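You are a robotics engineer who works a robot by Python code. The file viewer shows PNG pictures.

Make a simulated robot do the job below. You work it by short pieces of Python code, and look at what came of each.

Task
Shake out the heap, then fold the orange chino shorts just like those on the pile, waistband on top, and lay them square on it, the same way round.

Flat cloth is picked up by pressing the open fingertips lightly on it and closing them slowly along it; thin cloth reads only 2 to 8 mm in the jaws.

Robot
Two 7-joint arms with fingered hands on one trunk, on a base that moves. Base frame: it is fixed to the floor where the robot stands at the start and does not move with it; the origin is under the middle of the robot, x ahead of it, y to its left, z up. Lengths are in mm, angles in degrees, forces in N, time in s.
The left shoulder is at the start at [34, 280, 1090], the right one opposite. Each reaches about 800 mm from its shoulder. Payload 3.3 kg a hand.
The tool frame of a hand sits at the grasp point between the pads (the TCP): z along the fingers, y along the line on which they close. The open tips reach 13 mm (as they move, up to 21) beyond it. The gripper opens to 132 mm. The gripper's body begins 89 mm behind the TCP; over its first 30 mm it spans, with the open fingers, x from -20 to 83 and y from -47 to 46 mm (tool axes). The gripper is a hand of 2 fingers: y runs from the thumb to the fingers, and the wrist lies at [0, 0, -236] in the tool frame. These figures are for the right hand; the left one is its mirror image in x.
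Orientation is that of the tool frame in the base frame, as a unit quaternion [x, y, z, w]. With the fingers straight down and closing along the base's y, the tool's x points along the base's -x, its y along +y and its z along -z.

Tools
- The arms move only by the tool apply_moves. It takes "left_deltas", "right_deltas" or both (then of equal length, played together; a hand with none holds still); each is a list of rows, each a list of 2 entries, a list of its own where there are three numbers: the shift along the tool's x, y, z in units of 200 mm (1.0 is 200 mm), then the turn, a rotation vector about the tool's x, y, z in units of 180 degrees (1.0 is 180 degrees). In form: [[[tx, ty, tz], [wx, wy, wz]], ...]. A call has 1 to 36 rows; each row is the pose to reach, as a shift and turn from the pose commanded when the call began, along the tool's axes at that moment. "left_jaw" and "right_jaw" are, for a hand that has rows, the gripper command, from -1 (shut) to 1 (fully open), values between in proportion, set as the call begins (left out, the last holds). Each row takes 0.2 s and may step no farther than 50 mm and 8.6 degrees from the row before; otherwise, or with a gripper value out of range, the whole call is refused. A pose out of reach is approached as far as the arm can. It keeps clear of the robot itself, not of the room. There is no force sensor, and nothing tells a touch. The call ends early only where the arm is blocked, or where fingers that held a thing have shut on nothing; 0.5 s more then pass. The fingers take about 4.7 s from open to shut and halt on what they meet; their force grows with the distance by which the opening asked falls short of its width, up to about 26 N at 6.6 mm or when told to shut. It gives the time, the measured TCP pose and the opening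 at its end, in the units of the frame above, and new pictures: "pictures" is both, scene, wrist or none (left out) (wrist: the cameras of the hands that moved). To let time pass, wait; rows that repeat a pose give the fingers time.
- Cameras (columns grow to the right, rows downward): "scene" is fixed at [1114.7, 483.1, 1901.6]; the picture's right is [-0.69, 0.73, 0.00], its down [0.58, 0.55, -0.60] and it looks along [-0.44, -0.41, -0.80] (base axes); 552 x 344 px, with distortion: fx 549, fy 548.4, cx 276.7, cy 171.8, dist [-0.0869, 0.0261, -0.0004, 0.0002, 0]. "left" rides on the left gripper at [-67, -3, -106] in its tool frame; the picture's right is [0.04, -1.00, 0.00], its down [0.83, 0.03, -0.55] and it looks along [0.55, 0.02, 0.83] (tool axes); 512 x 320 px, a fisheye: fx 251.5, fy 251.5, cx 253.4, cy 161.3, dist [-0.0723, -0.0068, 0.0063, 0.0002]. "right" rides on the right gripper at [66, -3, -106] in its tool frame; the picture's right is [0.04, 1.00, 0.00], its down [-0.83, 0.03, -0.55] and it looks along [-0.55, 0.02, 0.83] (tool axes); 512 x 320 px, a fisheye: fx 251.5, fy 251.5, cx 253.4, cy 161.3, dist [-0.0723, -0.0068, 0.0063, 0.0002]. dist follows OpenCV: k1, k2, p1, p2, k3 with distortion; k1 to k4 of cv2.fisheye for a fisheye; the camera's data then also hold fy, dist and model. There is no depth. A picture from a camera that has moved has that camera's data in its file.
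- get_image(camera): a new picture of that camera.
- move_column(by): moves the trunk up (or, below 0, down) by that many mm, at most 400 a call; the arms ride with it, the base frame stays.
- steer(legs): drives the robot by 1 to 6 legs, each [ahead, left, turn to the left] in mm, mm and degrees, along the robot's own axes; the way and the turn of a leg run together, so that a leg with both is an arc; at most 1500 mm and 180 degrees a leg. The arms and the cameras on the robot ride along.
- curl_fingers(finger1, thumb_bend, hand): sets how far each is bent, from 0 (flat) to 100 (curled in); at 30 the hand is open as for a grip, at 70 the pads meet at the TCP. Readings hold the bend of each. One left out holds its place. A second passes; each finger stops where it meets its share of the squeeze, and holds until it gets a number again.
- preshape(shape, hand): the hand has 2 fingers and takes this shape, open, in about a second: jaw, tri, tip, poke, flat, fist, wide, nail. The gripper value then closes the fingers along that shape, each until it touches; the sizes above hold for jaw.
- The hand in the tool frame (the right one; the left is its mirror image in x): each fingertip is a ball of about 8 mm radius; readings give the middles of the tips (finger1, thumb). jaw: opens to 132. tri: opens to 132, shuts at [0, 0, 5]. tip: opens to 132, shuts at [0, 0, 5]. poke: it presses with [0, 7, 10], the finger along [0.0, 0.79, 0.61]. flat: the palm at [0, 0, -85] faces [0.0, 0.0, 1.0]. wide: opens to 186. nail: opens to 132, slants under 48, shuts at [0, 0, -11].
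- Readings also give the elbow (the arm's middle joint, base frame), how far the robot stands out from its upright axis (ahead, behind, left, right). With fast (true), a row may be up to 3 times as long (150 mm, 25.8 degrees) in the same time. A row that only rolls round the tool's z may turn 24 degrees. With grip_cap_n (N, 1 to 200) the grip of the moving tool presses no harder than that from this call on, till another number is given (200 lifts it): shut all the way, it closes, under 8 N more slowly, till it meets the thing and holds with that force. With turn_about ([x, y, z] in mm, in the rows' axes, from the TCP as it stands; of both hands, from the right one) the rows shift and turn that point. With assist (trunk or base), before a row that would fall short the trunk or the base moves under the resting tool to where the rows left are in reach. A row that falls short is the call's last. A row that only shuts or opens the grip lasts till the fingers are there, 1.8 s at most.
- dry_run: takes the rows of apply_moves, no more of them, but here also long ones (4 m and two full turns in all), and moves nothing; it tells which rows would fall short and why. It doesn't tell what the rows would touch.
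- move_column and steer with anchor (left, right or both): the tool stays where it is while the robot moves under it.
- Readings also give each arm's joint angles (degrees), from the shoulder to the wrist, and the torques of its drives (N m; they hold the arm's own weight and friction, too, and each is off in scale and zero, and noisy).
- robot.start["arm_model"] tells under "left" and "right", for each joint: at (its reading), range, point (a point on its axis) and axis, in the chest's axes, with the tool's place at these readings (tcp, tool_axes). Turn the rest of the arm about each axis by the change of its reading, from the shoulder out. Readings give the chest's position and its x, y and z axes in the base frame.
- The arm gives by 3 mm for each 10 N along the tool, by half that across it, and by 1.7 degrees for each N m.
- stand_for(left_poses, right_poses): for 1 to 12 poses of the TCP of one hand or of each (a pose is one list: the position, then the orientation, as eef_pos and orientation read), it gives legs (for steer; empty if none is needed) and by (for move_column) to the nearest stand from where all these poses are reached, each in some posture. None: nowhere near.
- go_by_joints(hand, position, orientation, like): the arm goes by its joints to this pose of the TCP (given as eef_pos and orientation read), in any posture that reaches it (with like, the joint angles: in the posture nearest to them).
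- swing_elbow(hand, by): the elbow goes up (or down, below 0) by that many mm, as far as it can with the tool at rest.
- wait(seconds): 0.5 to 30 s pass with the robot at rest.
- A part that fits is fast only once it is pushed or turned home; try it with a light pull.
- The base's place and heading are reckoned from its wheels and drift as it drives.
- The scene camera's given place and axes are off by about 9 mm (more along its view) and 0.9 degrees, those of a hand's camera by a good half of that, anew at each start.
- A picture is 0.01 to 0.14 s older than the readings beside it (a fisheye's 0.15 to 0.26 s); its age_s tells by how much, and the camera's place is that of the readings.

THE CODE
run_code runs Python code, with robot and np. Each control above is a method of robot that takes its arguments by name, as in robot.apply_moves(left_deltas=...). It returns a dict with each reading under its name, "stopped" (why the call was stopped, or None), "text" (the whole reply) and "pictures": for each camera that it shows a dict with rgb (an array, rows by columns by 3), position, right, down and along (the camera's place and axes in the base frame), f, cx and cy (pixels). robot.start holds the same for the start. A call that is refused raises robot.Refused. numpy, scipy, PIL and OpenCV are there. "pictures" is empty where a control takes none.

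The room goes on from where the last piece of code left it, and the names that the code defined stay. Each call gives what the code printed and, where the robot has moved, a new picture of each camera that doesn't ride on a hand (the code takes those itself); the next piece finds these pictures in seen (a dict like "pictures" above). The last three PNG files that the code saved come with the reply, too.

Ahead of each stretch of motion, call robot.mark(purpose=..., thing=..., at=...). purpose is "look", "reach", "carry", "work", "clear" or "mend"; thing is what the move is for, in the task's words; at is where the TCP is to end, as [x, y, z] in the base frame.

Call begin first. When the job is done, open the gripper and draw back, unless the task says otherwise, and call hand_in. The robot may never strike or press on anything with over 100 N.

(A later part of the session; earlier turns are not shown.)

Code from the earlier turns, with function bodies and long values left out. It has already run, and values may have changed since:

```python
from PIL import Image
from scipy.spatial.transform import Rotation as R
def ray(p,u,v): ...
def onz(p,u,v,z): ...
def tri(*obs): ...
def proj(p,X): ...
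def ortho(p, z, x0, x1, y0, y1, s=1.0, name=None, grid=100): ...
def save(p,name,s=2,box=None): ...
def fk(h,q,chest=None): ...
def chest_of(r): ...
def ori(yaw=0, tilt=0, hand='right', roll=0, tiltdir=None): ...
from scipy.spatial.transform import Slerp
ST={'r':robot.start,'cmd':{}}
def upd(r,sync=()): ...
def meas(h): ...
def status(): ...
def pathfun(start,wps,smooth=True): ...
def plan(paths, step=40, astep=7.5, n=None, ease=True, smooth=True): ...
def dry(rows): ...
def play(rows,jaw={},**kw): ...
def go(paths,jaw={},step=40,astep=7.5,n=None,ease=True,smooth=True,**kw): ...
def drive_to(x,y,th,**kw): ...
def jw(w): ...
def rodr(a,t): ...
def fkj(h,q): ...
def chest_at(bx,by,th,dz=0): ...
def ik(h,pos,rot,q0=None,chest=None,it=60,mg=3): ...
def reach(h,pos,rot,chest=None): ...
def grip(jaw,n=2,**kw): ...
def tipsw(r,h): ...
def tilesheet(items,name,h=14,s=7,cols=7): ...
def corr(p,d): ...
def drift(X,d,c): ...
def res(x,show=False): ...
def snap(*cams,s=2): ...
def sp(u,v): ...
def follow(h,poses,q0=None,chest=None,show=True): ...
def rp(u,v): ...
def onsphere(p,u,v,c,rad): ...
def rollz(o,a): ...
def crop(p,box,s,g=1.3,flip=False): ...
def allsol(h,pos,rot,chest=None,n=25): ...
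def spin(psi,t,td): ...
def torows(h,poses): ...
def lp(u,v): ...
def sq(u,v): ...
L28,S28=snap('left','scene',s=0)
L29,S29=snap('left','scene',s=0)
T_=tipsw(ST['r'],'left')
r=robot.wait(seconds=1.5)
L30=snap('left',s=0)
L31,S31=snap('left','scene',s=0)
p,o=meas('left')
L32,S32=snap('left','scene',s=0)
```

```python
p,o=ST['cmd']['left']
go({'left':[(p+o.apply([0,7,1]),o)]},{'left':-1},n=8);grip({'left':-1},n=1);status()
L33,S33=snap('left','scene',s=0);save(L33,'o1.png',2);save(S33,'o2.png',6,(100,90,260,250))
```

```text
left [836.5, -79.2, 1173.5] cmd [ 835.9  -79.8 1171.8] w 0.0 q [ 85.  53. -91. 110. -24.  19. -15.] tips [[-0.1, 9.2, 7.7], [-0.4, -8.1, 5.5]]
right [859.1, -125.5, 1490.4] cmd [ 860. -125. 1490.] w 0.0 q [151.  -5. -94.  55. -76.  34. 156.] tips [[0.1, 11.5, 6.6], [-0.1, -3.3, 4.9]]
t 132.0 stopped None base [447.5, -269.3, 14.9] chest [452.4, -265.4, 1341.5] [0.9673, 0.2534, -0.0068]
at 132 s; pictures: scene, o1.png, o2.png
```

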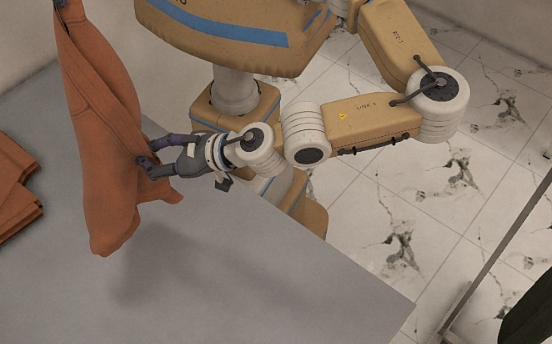

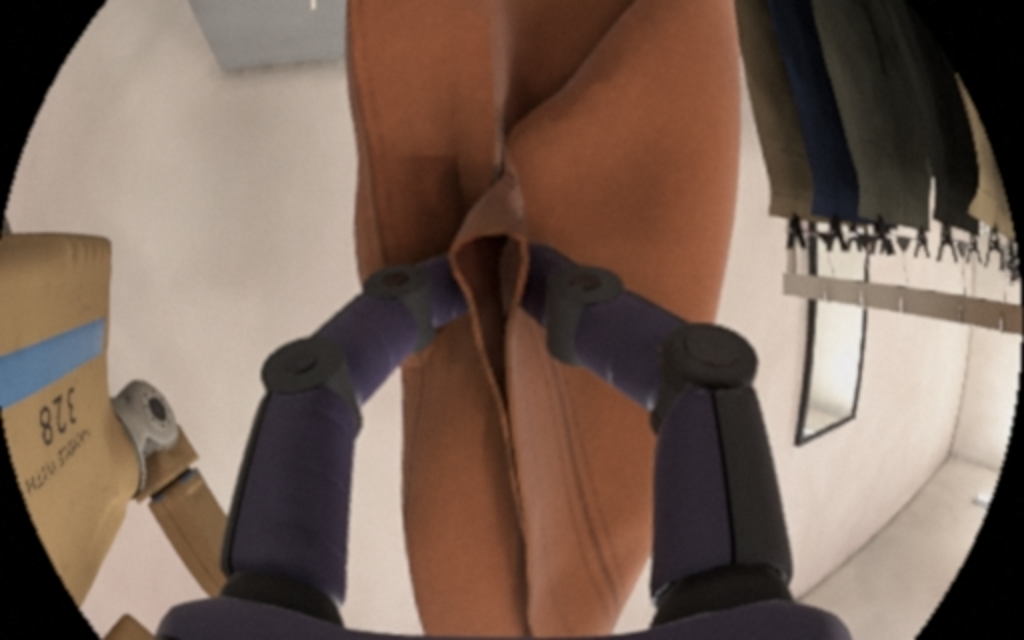

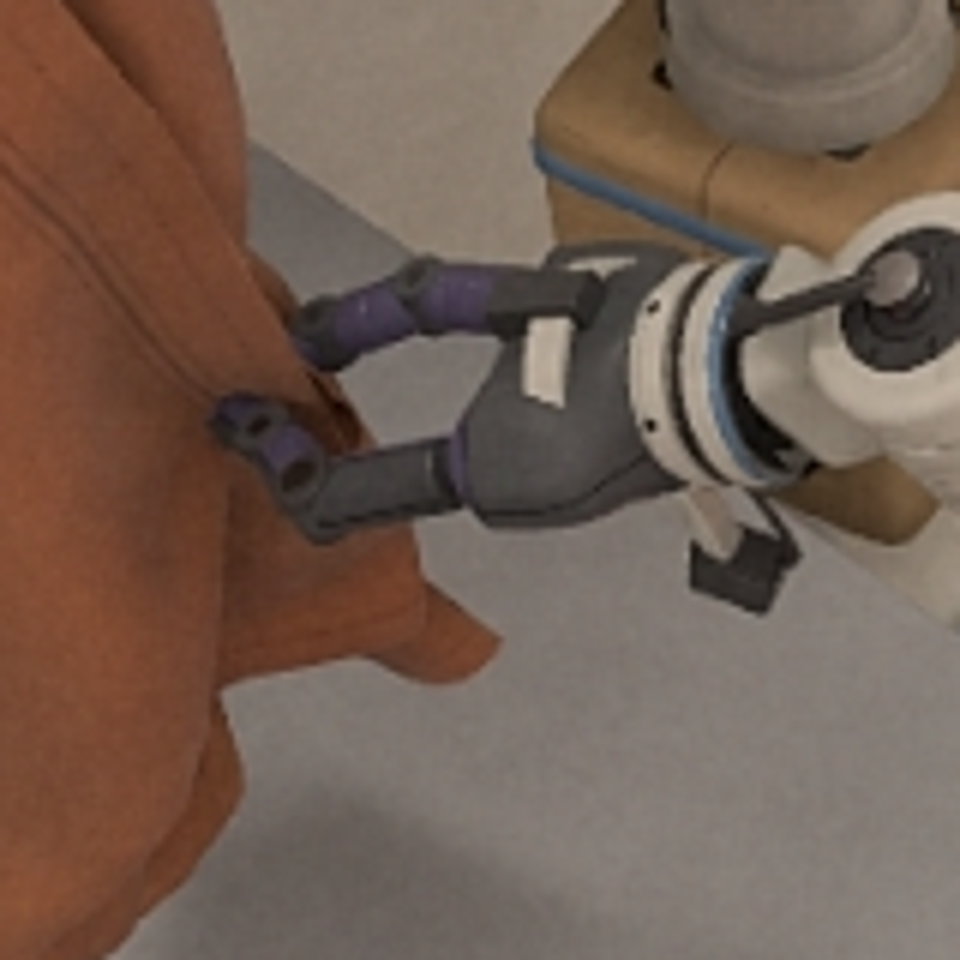

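```python
pl,ol=ST['cmd']['left'];pr,orr=ST['cmd']['right']
wl=[];wr=[]
for s in np.linspace(0,1,7)[1:]:
    c=(1-s)*(pl+pr)/2+s*np.array([880,25,1385.])
    el=np.radians(-82*(1-s));az=np.radians(118*(1-s)+94*s);d=(1-.12*np.sin(np.pi*s))*318
    v=np.array([np.cos(el)*np.cos(az),np.cos(el)*np.sin(az),np.sin(el)])*d/2
    wl.append((c+v,Slerp([0,1],R.concatenate([ol,ori(-86,35,'left',tiltdir=0)]))(s)))
    wr.append((c-v,spin(-65+159*s,42-7*s,50-30*s)))
rows=plan({'left':wl,'right':wr},astep=7.5);print(len(rows['left']),max(np.linalg.norm(a[0]-b[0]) for a,b in zip(rows['left'],rows['right'])))
follow('left',rows['left']);follow('right',rows['right']);r=dry(rows)
if 'short' not in r['text']:
    robot.mark(purpose='work',thing='shake out the shorts: spread the waistband between both hands',at=list(map(float,wl[-1][0])))
    play(rows);status()
    L34,S34,R34=snap('left','scene','right',s=0);save(L34,'o1.png',1.5);save(R34,'o3.png',1.5);save(S34,'o2.png',3,(0,0,400,344))
```

```text
24 319.0848834028297
left end q [ 141.   37. -108.   72.  -81.   22.  -63.] maxerr 0.0 elbow y 200.0 278.0
right end q [ 162.  -21. -137.   72.  -32.   49.   28.] maxerr 0.0 elbow y -439.0 -389.0
every row is in reach
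left fingertips at the last pose, as now bent (base frame): [[865.0, 183.0, 1375.0], [879.0, 184.0, 1386.0]]
right fingertips at the last pose, as now bent (base frame): [[884.0, -133.0, 1373.0], [895.0, -133.0, 1383.0]]
left [869.0, 183.8, 1386.4] cmd [ 868.9  183.6 1385. ] w 0.0 q [ 148.   36. -121.   76.  -72.   29.  -58.] tips [[-0.1, 9.2, 7.7], [-0.4, -8.1, 5.5]]
right [889.6, -133.5, 1385.9] cmd [ 891.1 -133.6 1385. ] w 0.0 q [ 155.  -17. -120.   65.  -60.   42.    9.] tips [[0.3, 11.5, 7.6], [-0.3, -2.3, 4.9]]
t 137.4 stopped None base [447.5, -269.3, 14.9] chest [452.1, -264.9, 1340.7] [0.9673, 0.2534, -0.0067]
at 138 s; pictures: scene, o1.png, o3.png, o2.png
```

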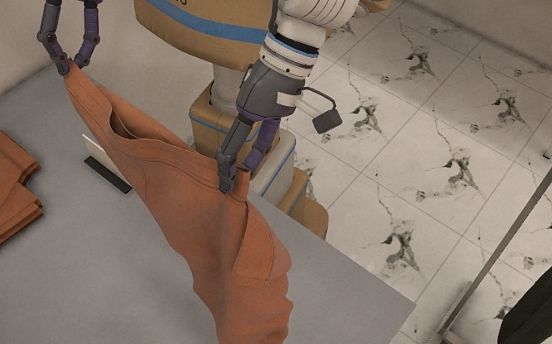

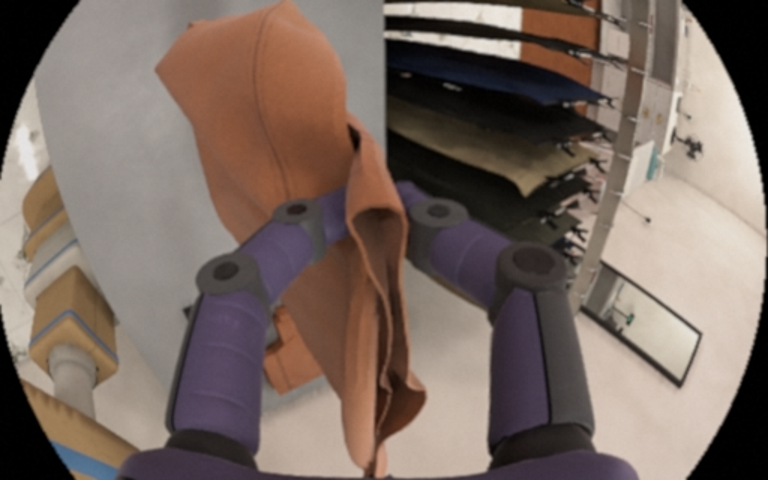

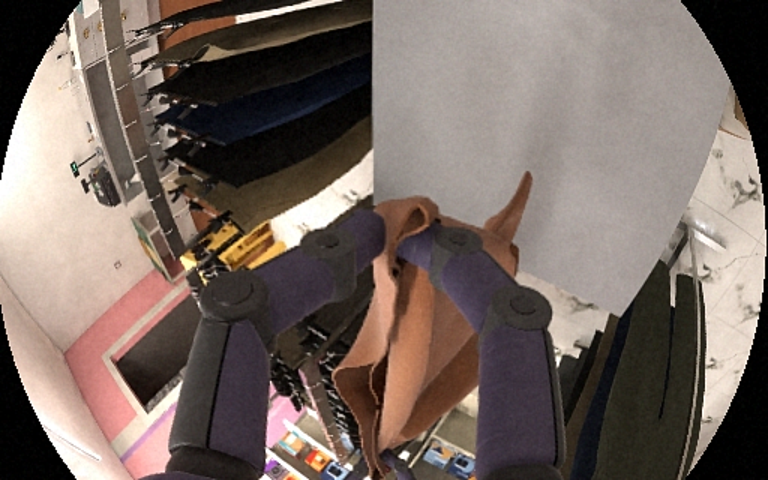

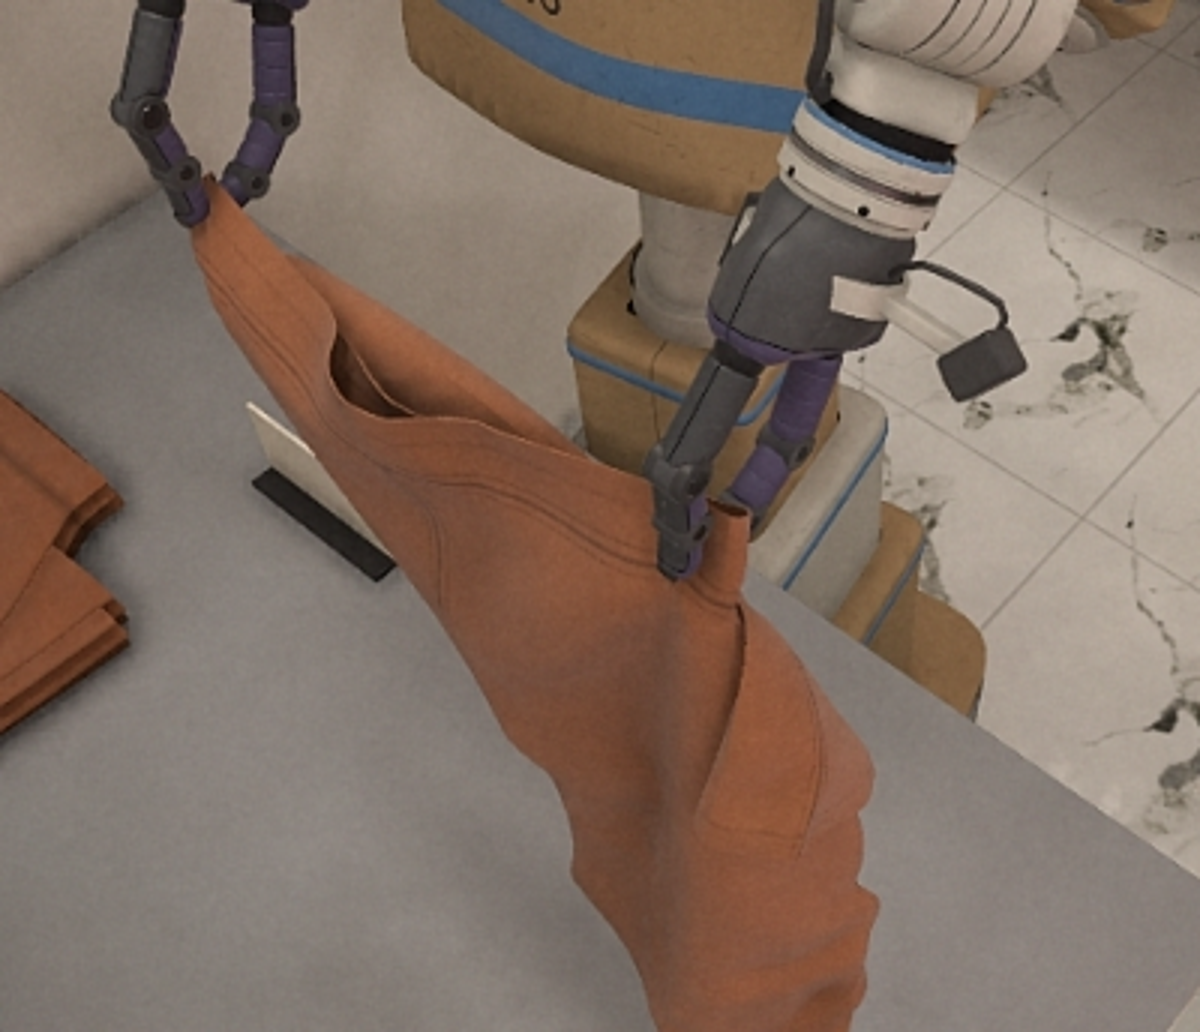

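```python
L35,S35,R35=snap('left','scene','right',s=0)
Image.fromarray(crop(L35,(90,0,330,320),4,1.15)).save('o1.png');Image.fromarray(crop(R35,(190,100,380,320),5,1.15)).save('o2.png');Image.fromarray(crop(S35,(150,120,330,344),5,1.2)).save('o3.png')
```

```text
at 140 s; pictures: o1.png, o2.png, o3.png
```

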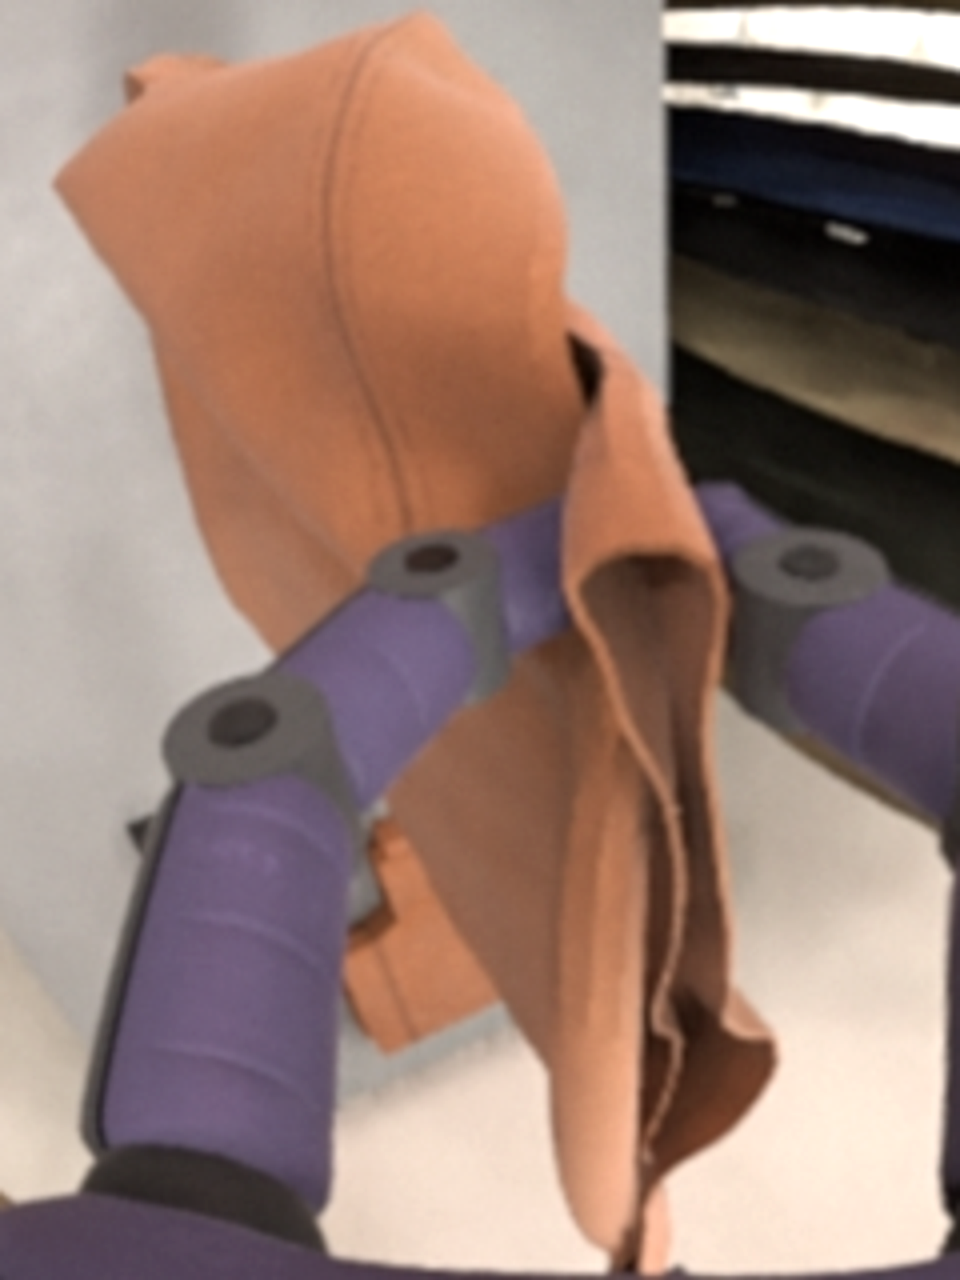

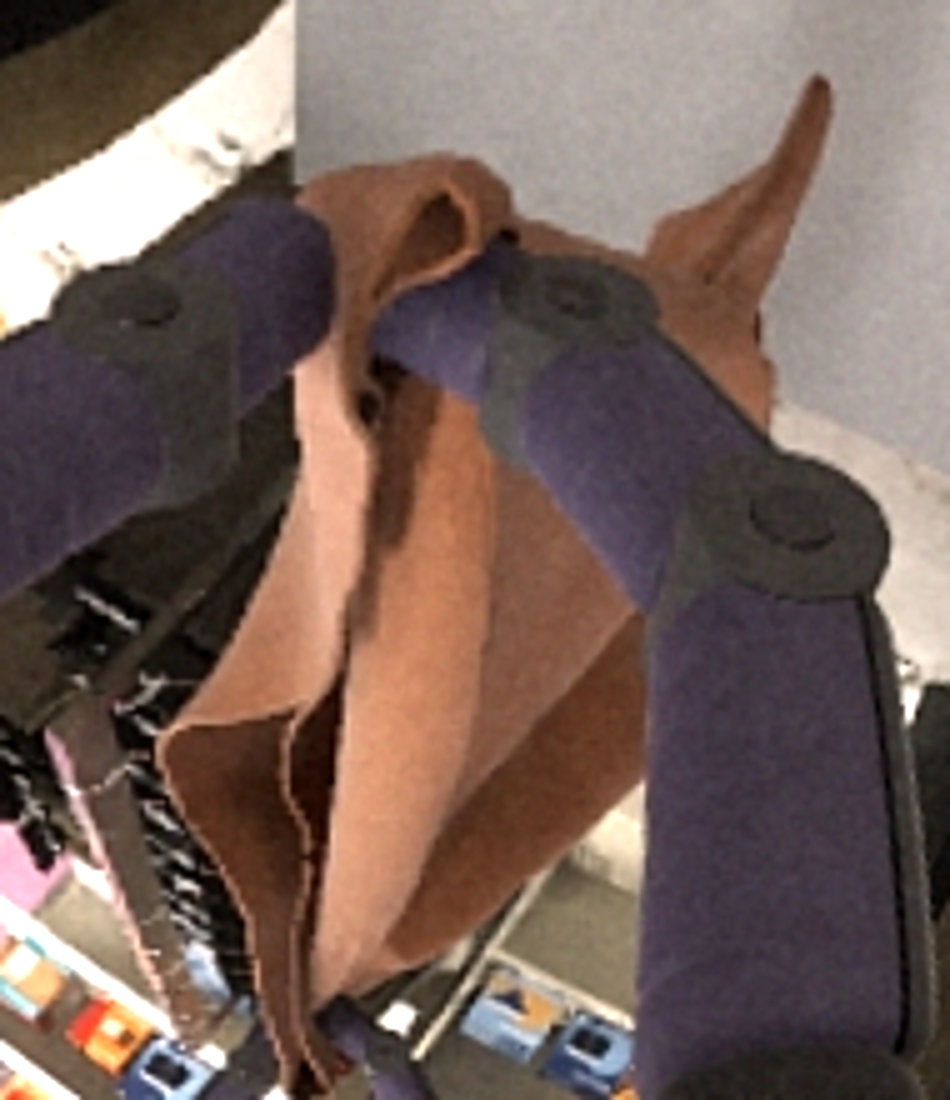

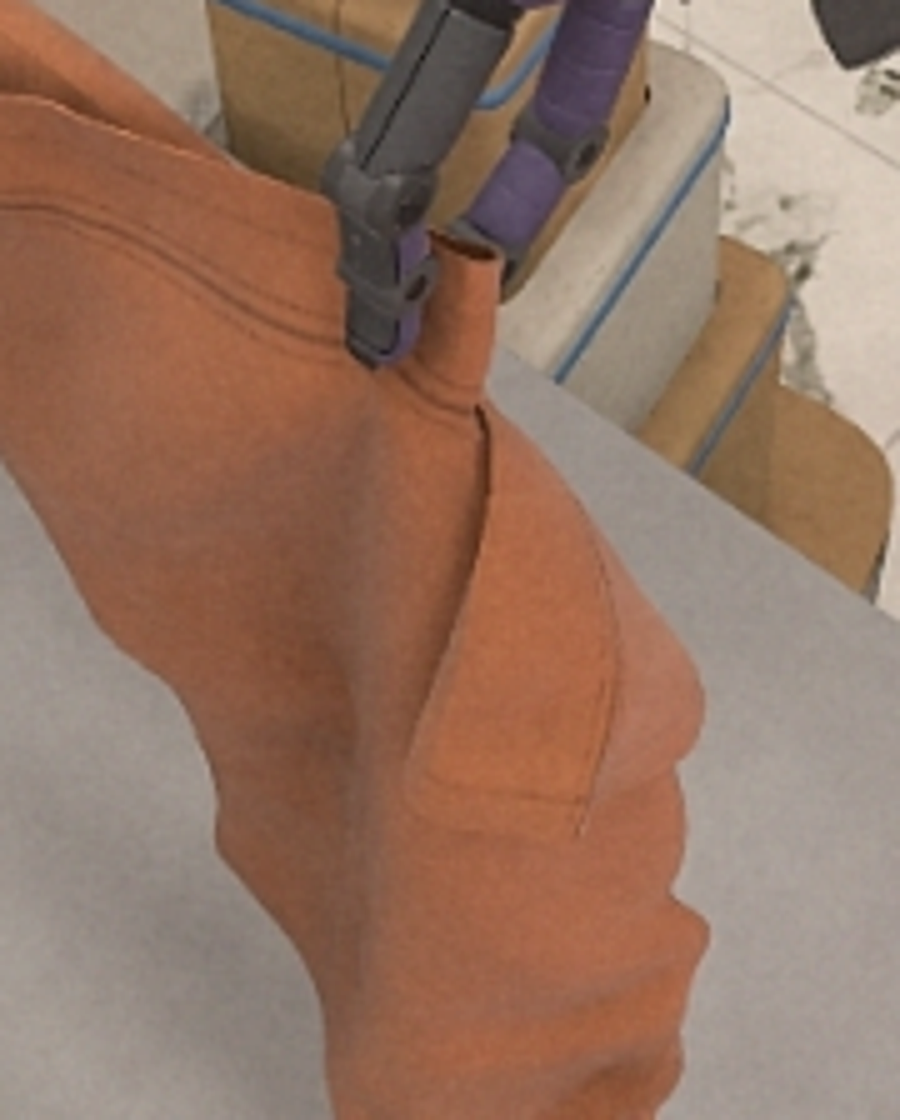

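```python
pl,ol=ST['cmd']['left'];pr,orr=ST['cmd']['right']
gr=np.mean(tipsw(ST['r'],'right'),0);gl=np.mean(tipsw(ST['r'],'left'),0);d0=np.linalg.norm(gl-gr);print(d0)
def atdist(d,el,az=94):
    el=np.radians(el);az=np.radians(az);return gr+d*np.array([np.cos(el)*np.cos(az),np.cos(el)*np.sin(az),np.sin(el)])
o1=ori(-86,48,'left',tiltdir=-55)
rows=plan({'left':[(atdist(d0-2,6)-o1.apply([0,0,6]),o1),(atdist(d0+24,7)-o1.apply([0,0,6]),o1)]},step=8,astep=7)
follow('left',rows['left']);r=dry(rows)
if 'short' not in r['text']:
    robot.mark(purpose='mend',thing='free the fold of the shorts caught in the left pinch',at=list(map(float,rows['left'][-1][0])))
    play(rows,{'left':-1},grip_cap_n=8);status()
    L36,S36,R36=snap('left','scene','right',s=0);save(L36,'o1.png',1.5);save(R36,'o3.png',1.5);save(S36,'o2.png',3,(0,0,400,344))
```

```text
316.7308215325125
left end q [ 130.   35. -145.   28.   12.   98.   -5.] maxerr 12.0 elbow y 164.0 212.0
left hand would fall short: row 8, 9, 10, 11 (row 8: joint 3 at its end (1 is at the shoulder); short by 5.0 mm and 0.0 degrees; another posture of the arm reaches the last pose; with assist the robot looks for a place from which the rows are in reach)
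left fingertips at the last pose, as now bent (base frame): [[858.0, 203.0, 1417.0], [872.0, 207.0, 1424.0]]
at 140 s; pictures: scene
```

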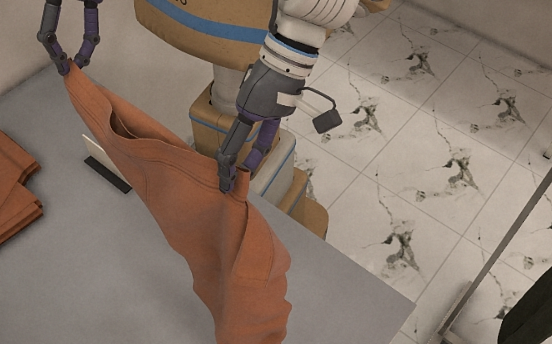

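```python
o1=ori(-82,48,'left',tiltdir=-48)
rows=plan({'left':[(atdist(d0-2,5,101)-o1.apply([0,0,6]),o1),(atdist(d0+24,6,102)-o1.apply([0,0,6]),o1)]},step=9,astep=7)
follow('left',rows['left']);r=dry(rows)
if 'short' not in r['text']:
    robot.mark(purpose='mend',thing='free the fold of the shorts caught in the left pinch',at=list(map(float,rows['left'][-1][0])))
    play(rows,{'left':-1},grip_cap_n=8);status()
    L36,S36,R36=snap('left','scene','right',s=0);save(L36,'o1.png',1.5);save(R36,'o3.png',1.5);save(S36,'o2.png',3,(0,0,400,344))
```

```text
left end q [ 146.   36. -143.   47.  -68.   81.  -72.] maxerr 0.0 elbow y 195.0 213.0
every row is in reach
left fingertips at the last pose, as now bent (base frame): [[811.0, 196.0, 1411.0], [825.0, 202.0, 1418.0]]
left [815.9, 202.6, 1419.7] cmd [ 815.7  202.5 1417.9] w 0.0 q [ 148.   37. -144.   50.  -66.   80.  -69.] tips [[-0.1, 9.2, 7.7], [0.1, -6.7, 5.1]]
right [889.7, -132.6, 1385.8] cmd [ 891.1 -133.6 1385. ] w 0.0 q [ 155.  -17. -120.   65.  -60.   42.    9.] tips [[0.3, 11.5, 7.6], [-0.3, -2.3, 4.9]]
t 142.1 stopped None base [447.5, -269.3, 14.9] chest [452.1, -264.2, 1341.1] [0.9673, 0.2534, -0.0068]
at 143 s; pictures: scene, o1.png, o3.png, o2.png
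```

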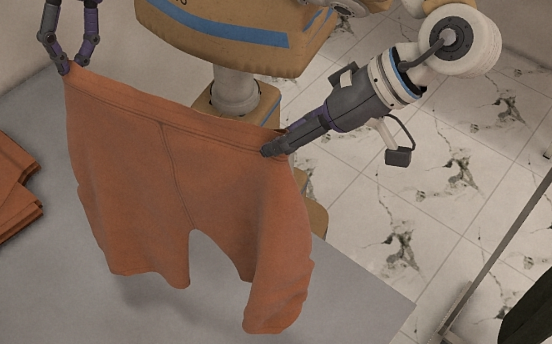

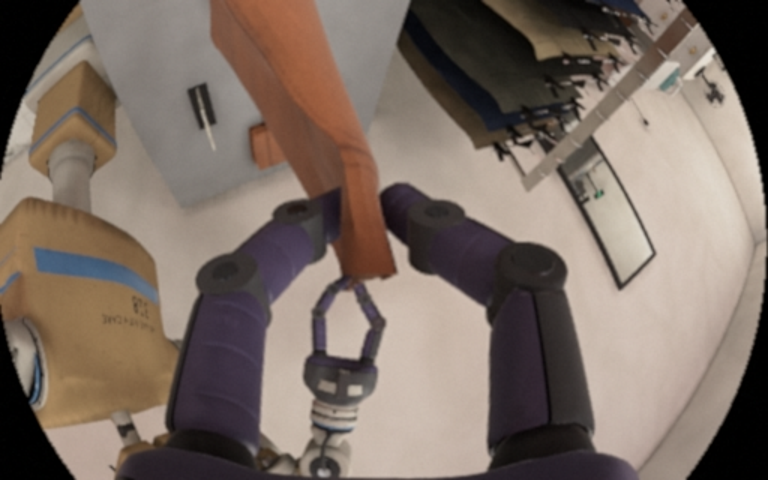

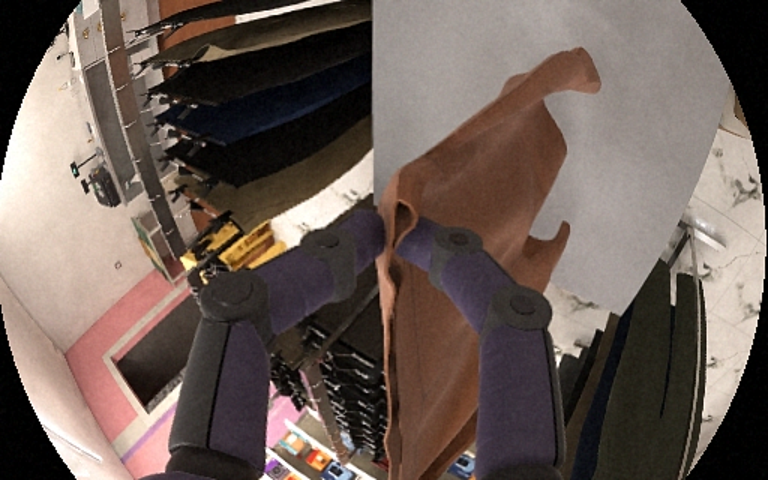

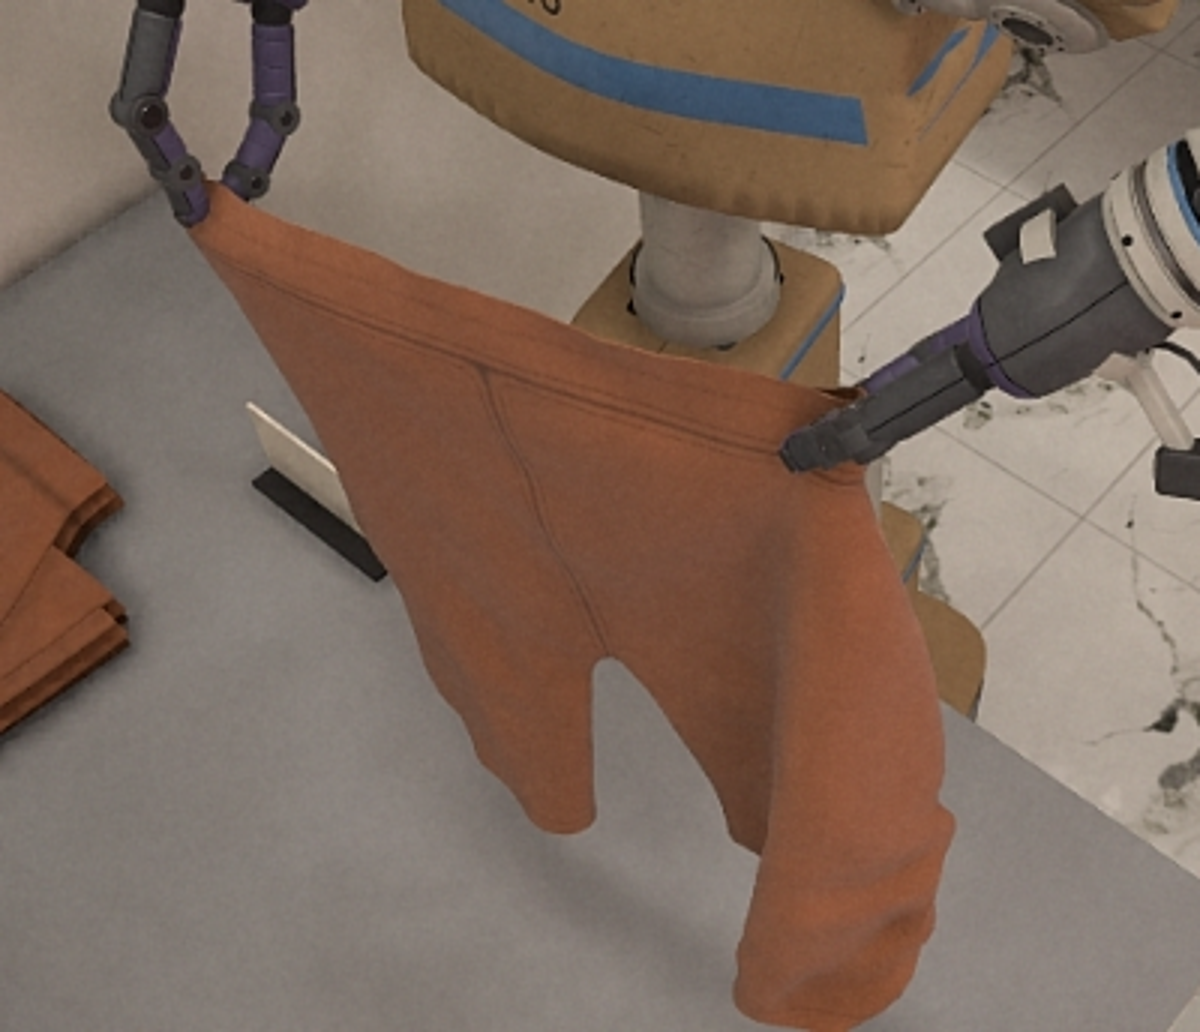

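```python
def WW(c,phi,d=337):
    n=np.array([-np.sin(np.radians(phi)),np.cos(np.radians(phi)),0]);c=np.array(c,float)
    return c+n*d/2,c-n*d/2
def tcp(tip,o): return (np.array(tip,float)-o.apply([0,0,6]),o)
PHI=15
a,b=WW([900,0,1375],PHI)
oL=ori(PHI-90,40,'left',tiltdir=10);oR=ori(PHI+90,40,tiltdir=25)
rows=plan({'left':[tcp(a,oL)],'right':[tcp(b,oR)]},step=30,astep=7)
u=np.array([np.cos(np.radians(PHI)),np.sin(np.radians(PHI)),0]);ax=np.array([0,0,1.])+.3*u
for d in [-45,50,-45,50,-45,50,-15,0,0]:
    rows['left'].append(tcp(a+ax*d,oL));rows['right'].append(tcp(b+ax*d,oR))
follow('left',rows['left']);follow('right',rows['right']);r=dry(rows)
print([round(np.linalg.norm((x[0]+x[1].apply([0,0,6]))-(y[0]+y[1].apply([0,0,6])))) for x,y in zip(rows['left'],rows['right'])])
if 'short' not in r['text']:
    robot.mark(purpose='work',thing='shake out the orange chino shorts',at=list(map(float,a)))
    play(rows,{'left':-1,'right':-1},fast=True,grip_cap_n=200);status()
    L37,S37,R37=snap('left','scene','right',s=0);save(L37,'o1.png',1.5);save(R37,'o3.png',1.5);save(S37,'o2.png',3,(0,0,400,344))
```

```text
left end q [ 146.   40. -110.   93.  -78.   13.  -36.] maxerr 0.1 elbow y 175.0 231.0
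right end q [ 147.   -5. -115.   74.  -62.   25.   -5.] maxerr 0.3 elbow y -451.0 -392.0
every row is in reach
left fingertips at the last pose, as now bent (base frame): [[850.0, 161.0, 1370.0], [861.0, 164.0, 1381.0]]
right fingertips at the last pose, as now bent (base frame): [[935.0, -165.0, 1368.0], [944.0, -163.0, 1378.0]]
[341, 340, 340, 339, 338, 338, 337, 337, 337, 337, 337, 337, 337, 337, 337, 337, 337]
left [852.8, 161.8, 1381.2] cmd [ 852.6  162.1 1379.6] w 0.0 q [ 152.   40. -119.   95.  -71.   17.  -34.] tips [[-0.1, 9.2, 7.7], [0.1, -6.7, 5.1]]
right [939.0, -165.1, 1380.3] cmd [ 940.1 -164.4 1379.6] w 0.0 q [ 146.   -4. -111.   74.  -66.   22.   -7.] tips [[0.3, 11.5, 7.6], [-0.3, -2.3, 4.9]]
t 149.7 stopped None base [447.5, -269.3, 14.9] chest [452.2, -265.8, 1340.8] [0.9673, 0.2534, -0.0067]
at 151 s; pictures: scene, o1.png, o3.png, o2.png
```

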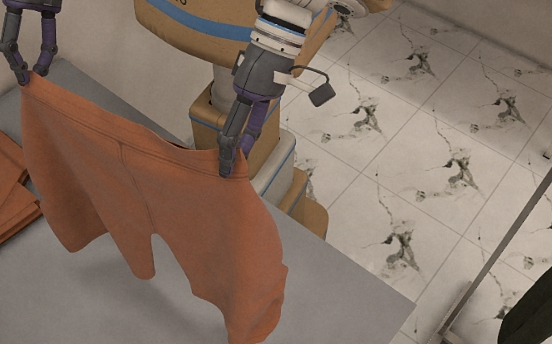

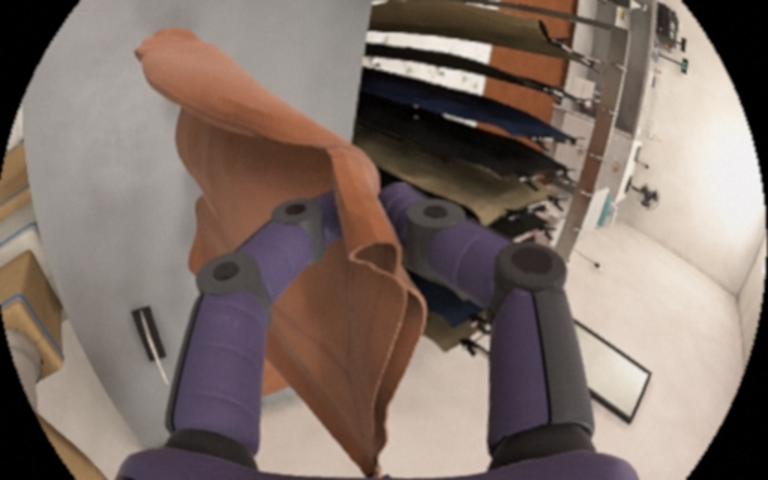

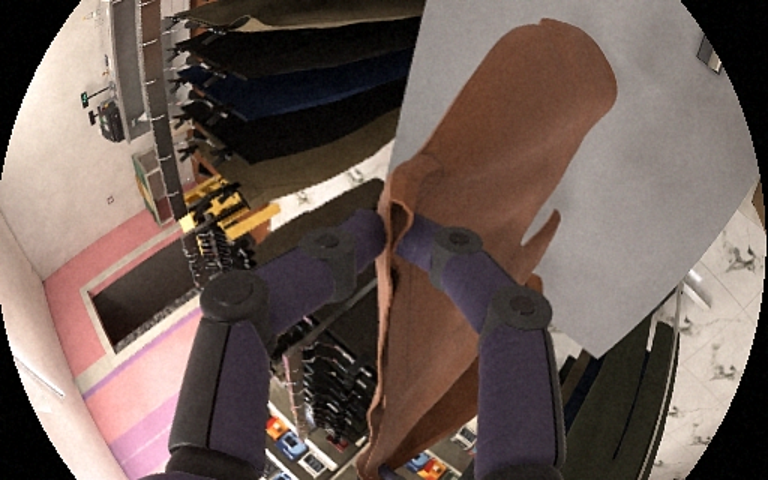

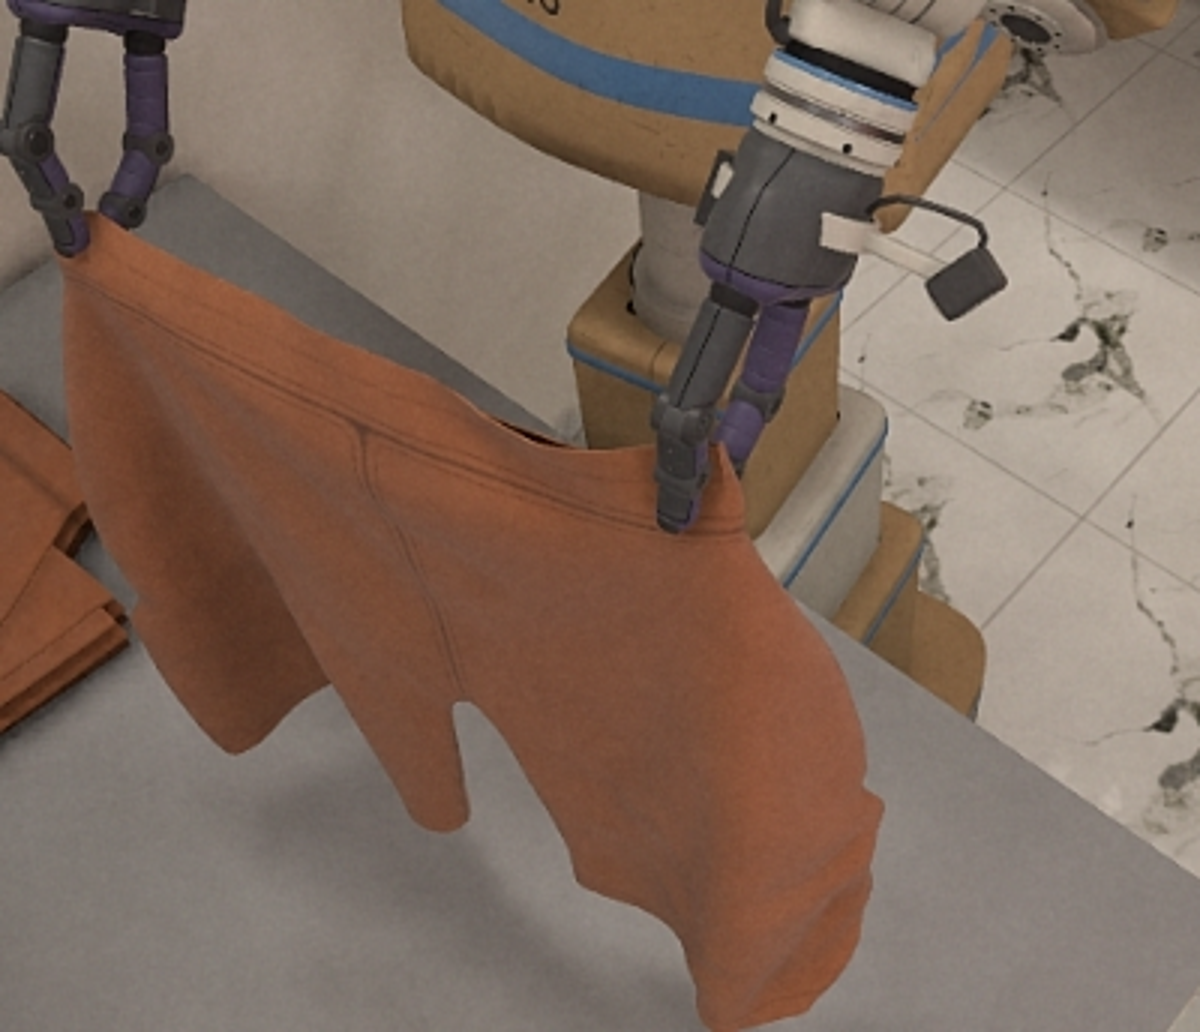

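```python
def layrow(s,z,t):
    c=np.array([658,-58,0.])+u*s;c[2]=z;a,b=WW(c,PHI,341)
    return tcp(a,ori(PHI-90,t,'left',tiltdir=12)),tcp(b,ori(PHI+90,t,tiltdir=25))
prof=[(270,1372,43),(325,1362,48),(390,1345,53),(432,1315,56),(435,1272,56),(405,1222,54),(360,1168,50),(312,1115,46),(266,1065,42),(222,1018,38),(182,975,34),(145,937,30),(112,903,26),(82,874,22),(56,851,19),(34,835,17),(15,824,15),(0,819,15)]
rr=[layrow(*p) for p in prof];rows={'left':[x[0] for x in rr],'right':[x[1] for x in rr]}
print(rows['left'][0][0]-ST['cmd']['left'][0])
follow('left',rows['left']);follow('right',rows['right']);r=dry(rows)
if 'short' not in r['text']:
    robot.mark(purpose='work',thing='lay the shaken-out orange chino shorts flat on the table',at=list(map(float,rows['left'][-1][0])))
    play(rows,fast=True);status()
    L38,S38,R38=snap('left','scene','right',s=0);save(L38,'o1.png',1.5);save(R38,'o3.png',1.5);ortho(S38,805,500,1300,-450,450,1.1,'o2.png')
```

```text
[18.07789798 13.63193462 -3.20814445]
left end q [  76.   47. -145.  118.  -18.  -46.  -41.] maxerr 0.0 elbow y 191.0 265.0
right end q [  74.  -20. -135.   91.  -54.  -30.   22.] maxerr 0.0 elbow y -434.0 -356.0
every row is in reach
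left fingertips at the last pose, as now bent (base frame): [[608.0, 105.0, 816.0], [622.0, 109.0, 822.0]]
right fingertips at the last pose, as now bent (base frame): [[691.0, -225.0, 816.0], [703.0, -222.0, 821.0]]
left [614.3, 106.1, 826.4] cmd [612.4 106.4 824.8] w 0.0 q [  64.   56. -124.  118.  -27.  -48.  -50.] tips [[-0.1, 9.2, 7.7], [-0.5, -6.1, 4.6]]
right [698.6, -223.4, 825.4] cmd [ 700.7 -223.3  824.8] w 0.0 q [  64.  -10. -119.   90.  -66.  -42.   11.] tips [[0.3, 11.5, 7.6], [-0.3, -2.3, 4.9]]
t 157.2 stopped None base [447.5, -269.3, 14.9] chest [451.2, -265.3, 1340.3] [0.9674, 0.2533, -0.006]
at 158 s; pictures: scene, o1.png, o3.png, o2.png
```

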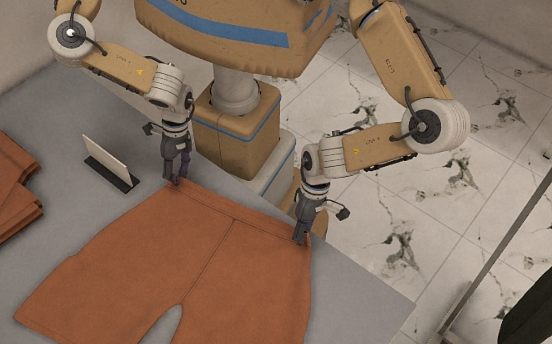

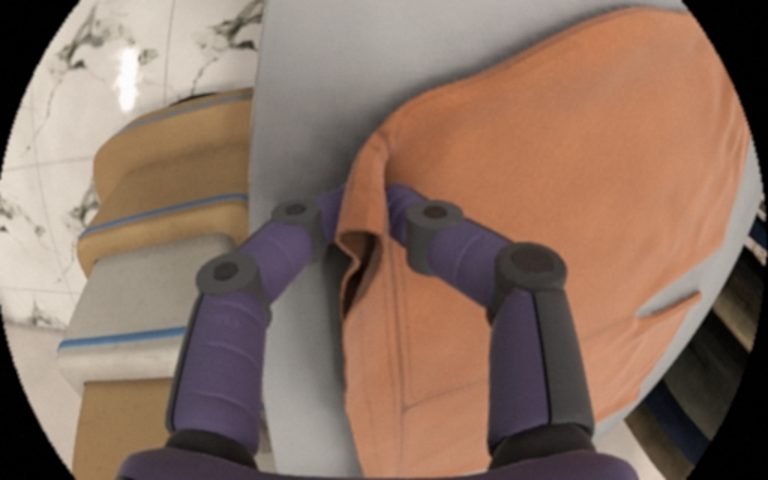

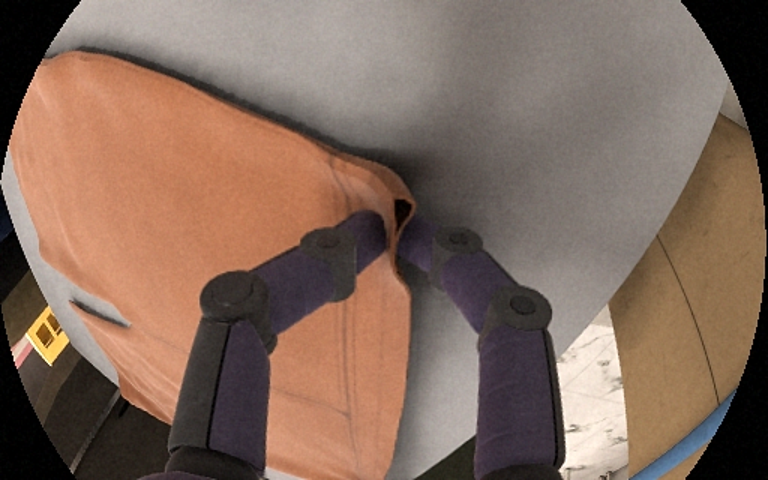

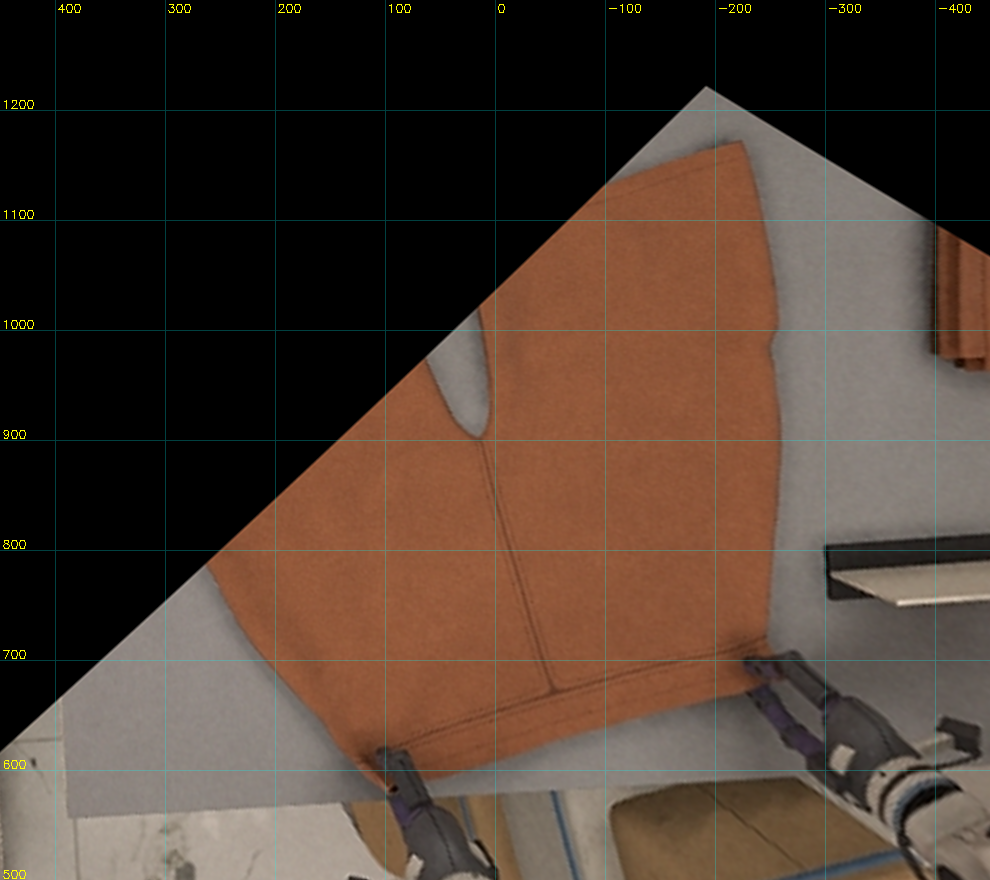

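```python
pl,ol=ST['cmd']['left'];pr,orr=ST['cmd']['right']
robot.mark(purpose='clear',thing='waistband of the orange chino shorts',at=[790,90,1240])
grip({'left':jw(42),'right':jw(42)},n=1)
rows=plan({'left':[(pl+[0,0,65]-8*u,ol),([720,100,1080],ori(-30,12,'left',tiltdir=10)),([790,90,1240],ori(5,10,'left'))],
           'right':[(pr+[0,0,65]-8*u,orr),([745,-235,1080],ori(65,12,tiltdir=25)),([760,-245,1240],ori(25,8))]},step=45)
follow('left',rows['left']);follow('right',rows['right']);r=dry(rows)
if 'short' not in r['text']:
    play(rows,{'left':jw(55),'right':jw(55)});status()
    L39,S39,R39=snap('left','scene','right',s=0)
    Image.fromarray(np.hstack([ortho(p,805,500,1300,-450,450,.9) for p in(L39,R39)])).save('o1.png');ortho(S39,805,500,1300,-450,450,1.1,'o2.png')
```

```text
left end q [ 133.   31. -111.   97.  -83.   28.   53.] maxerr 0.0 elbow y 185.0 280.0
right end q [130.   5. -88. 106. -83.  32.  94.] maxerr 0.0 elbow y -470.0 -379.0
every row is in reach
left fingertips at the last pose, as now bent (base frame): [[794.0, 60.0, 1236.0], [788.0, 120.0, 1237.0]]
right fingertips at the last pose, as now bent (base frame): [[748.0, -219.0, 1235.0], [772.0, -272.0, 1236.0]]
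left [790.8, 90.0, 1241.9] cmd [ 790.   90. 1240.] w 55.6 q [ 141.   30. -122.  100.  -73.   33.   56.] tips [[0.1, 35.4, 4.9], [-0.5, -36.7, 4.0]]
right [759.6, -245.2, 1240.8] cmd [ 760. -245. 1240.] w 54.8 q [139.   5. -98. 108. -69.  37.  98.] tips [[0.3, 34.6, 4.9], [-0.3, -35.7, 4.2]]
t 163.0 stopped None base [447.5, -269.3, 14.9] chest [452.2, -266.5, 1340.2] [0.9673, 0.2534, -0.0066]
at 163 s; pictures: scene, o1.png, o2.png
```

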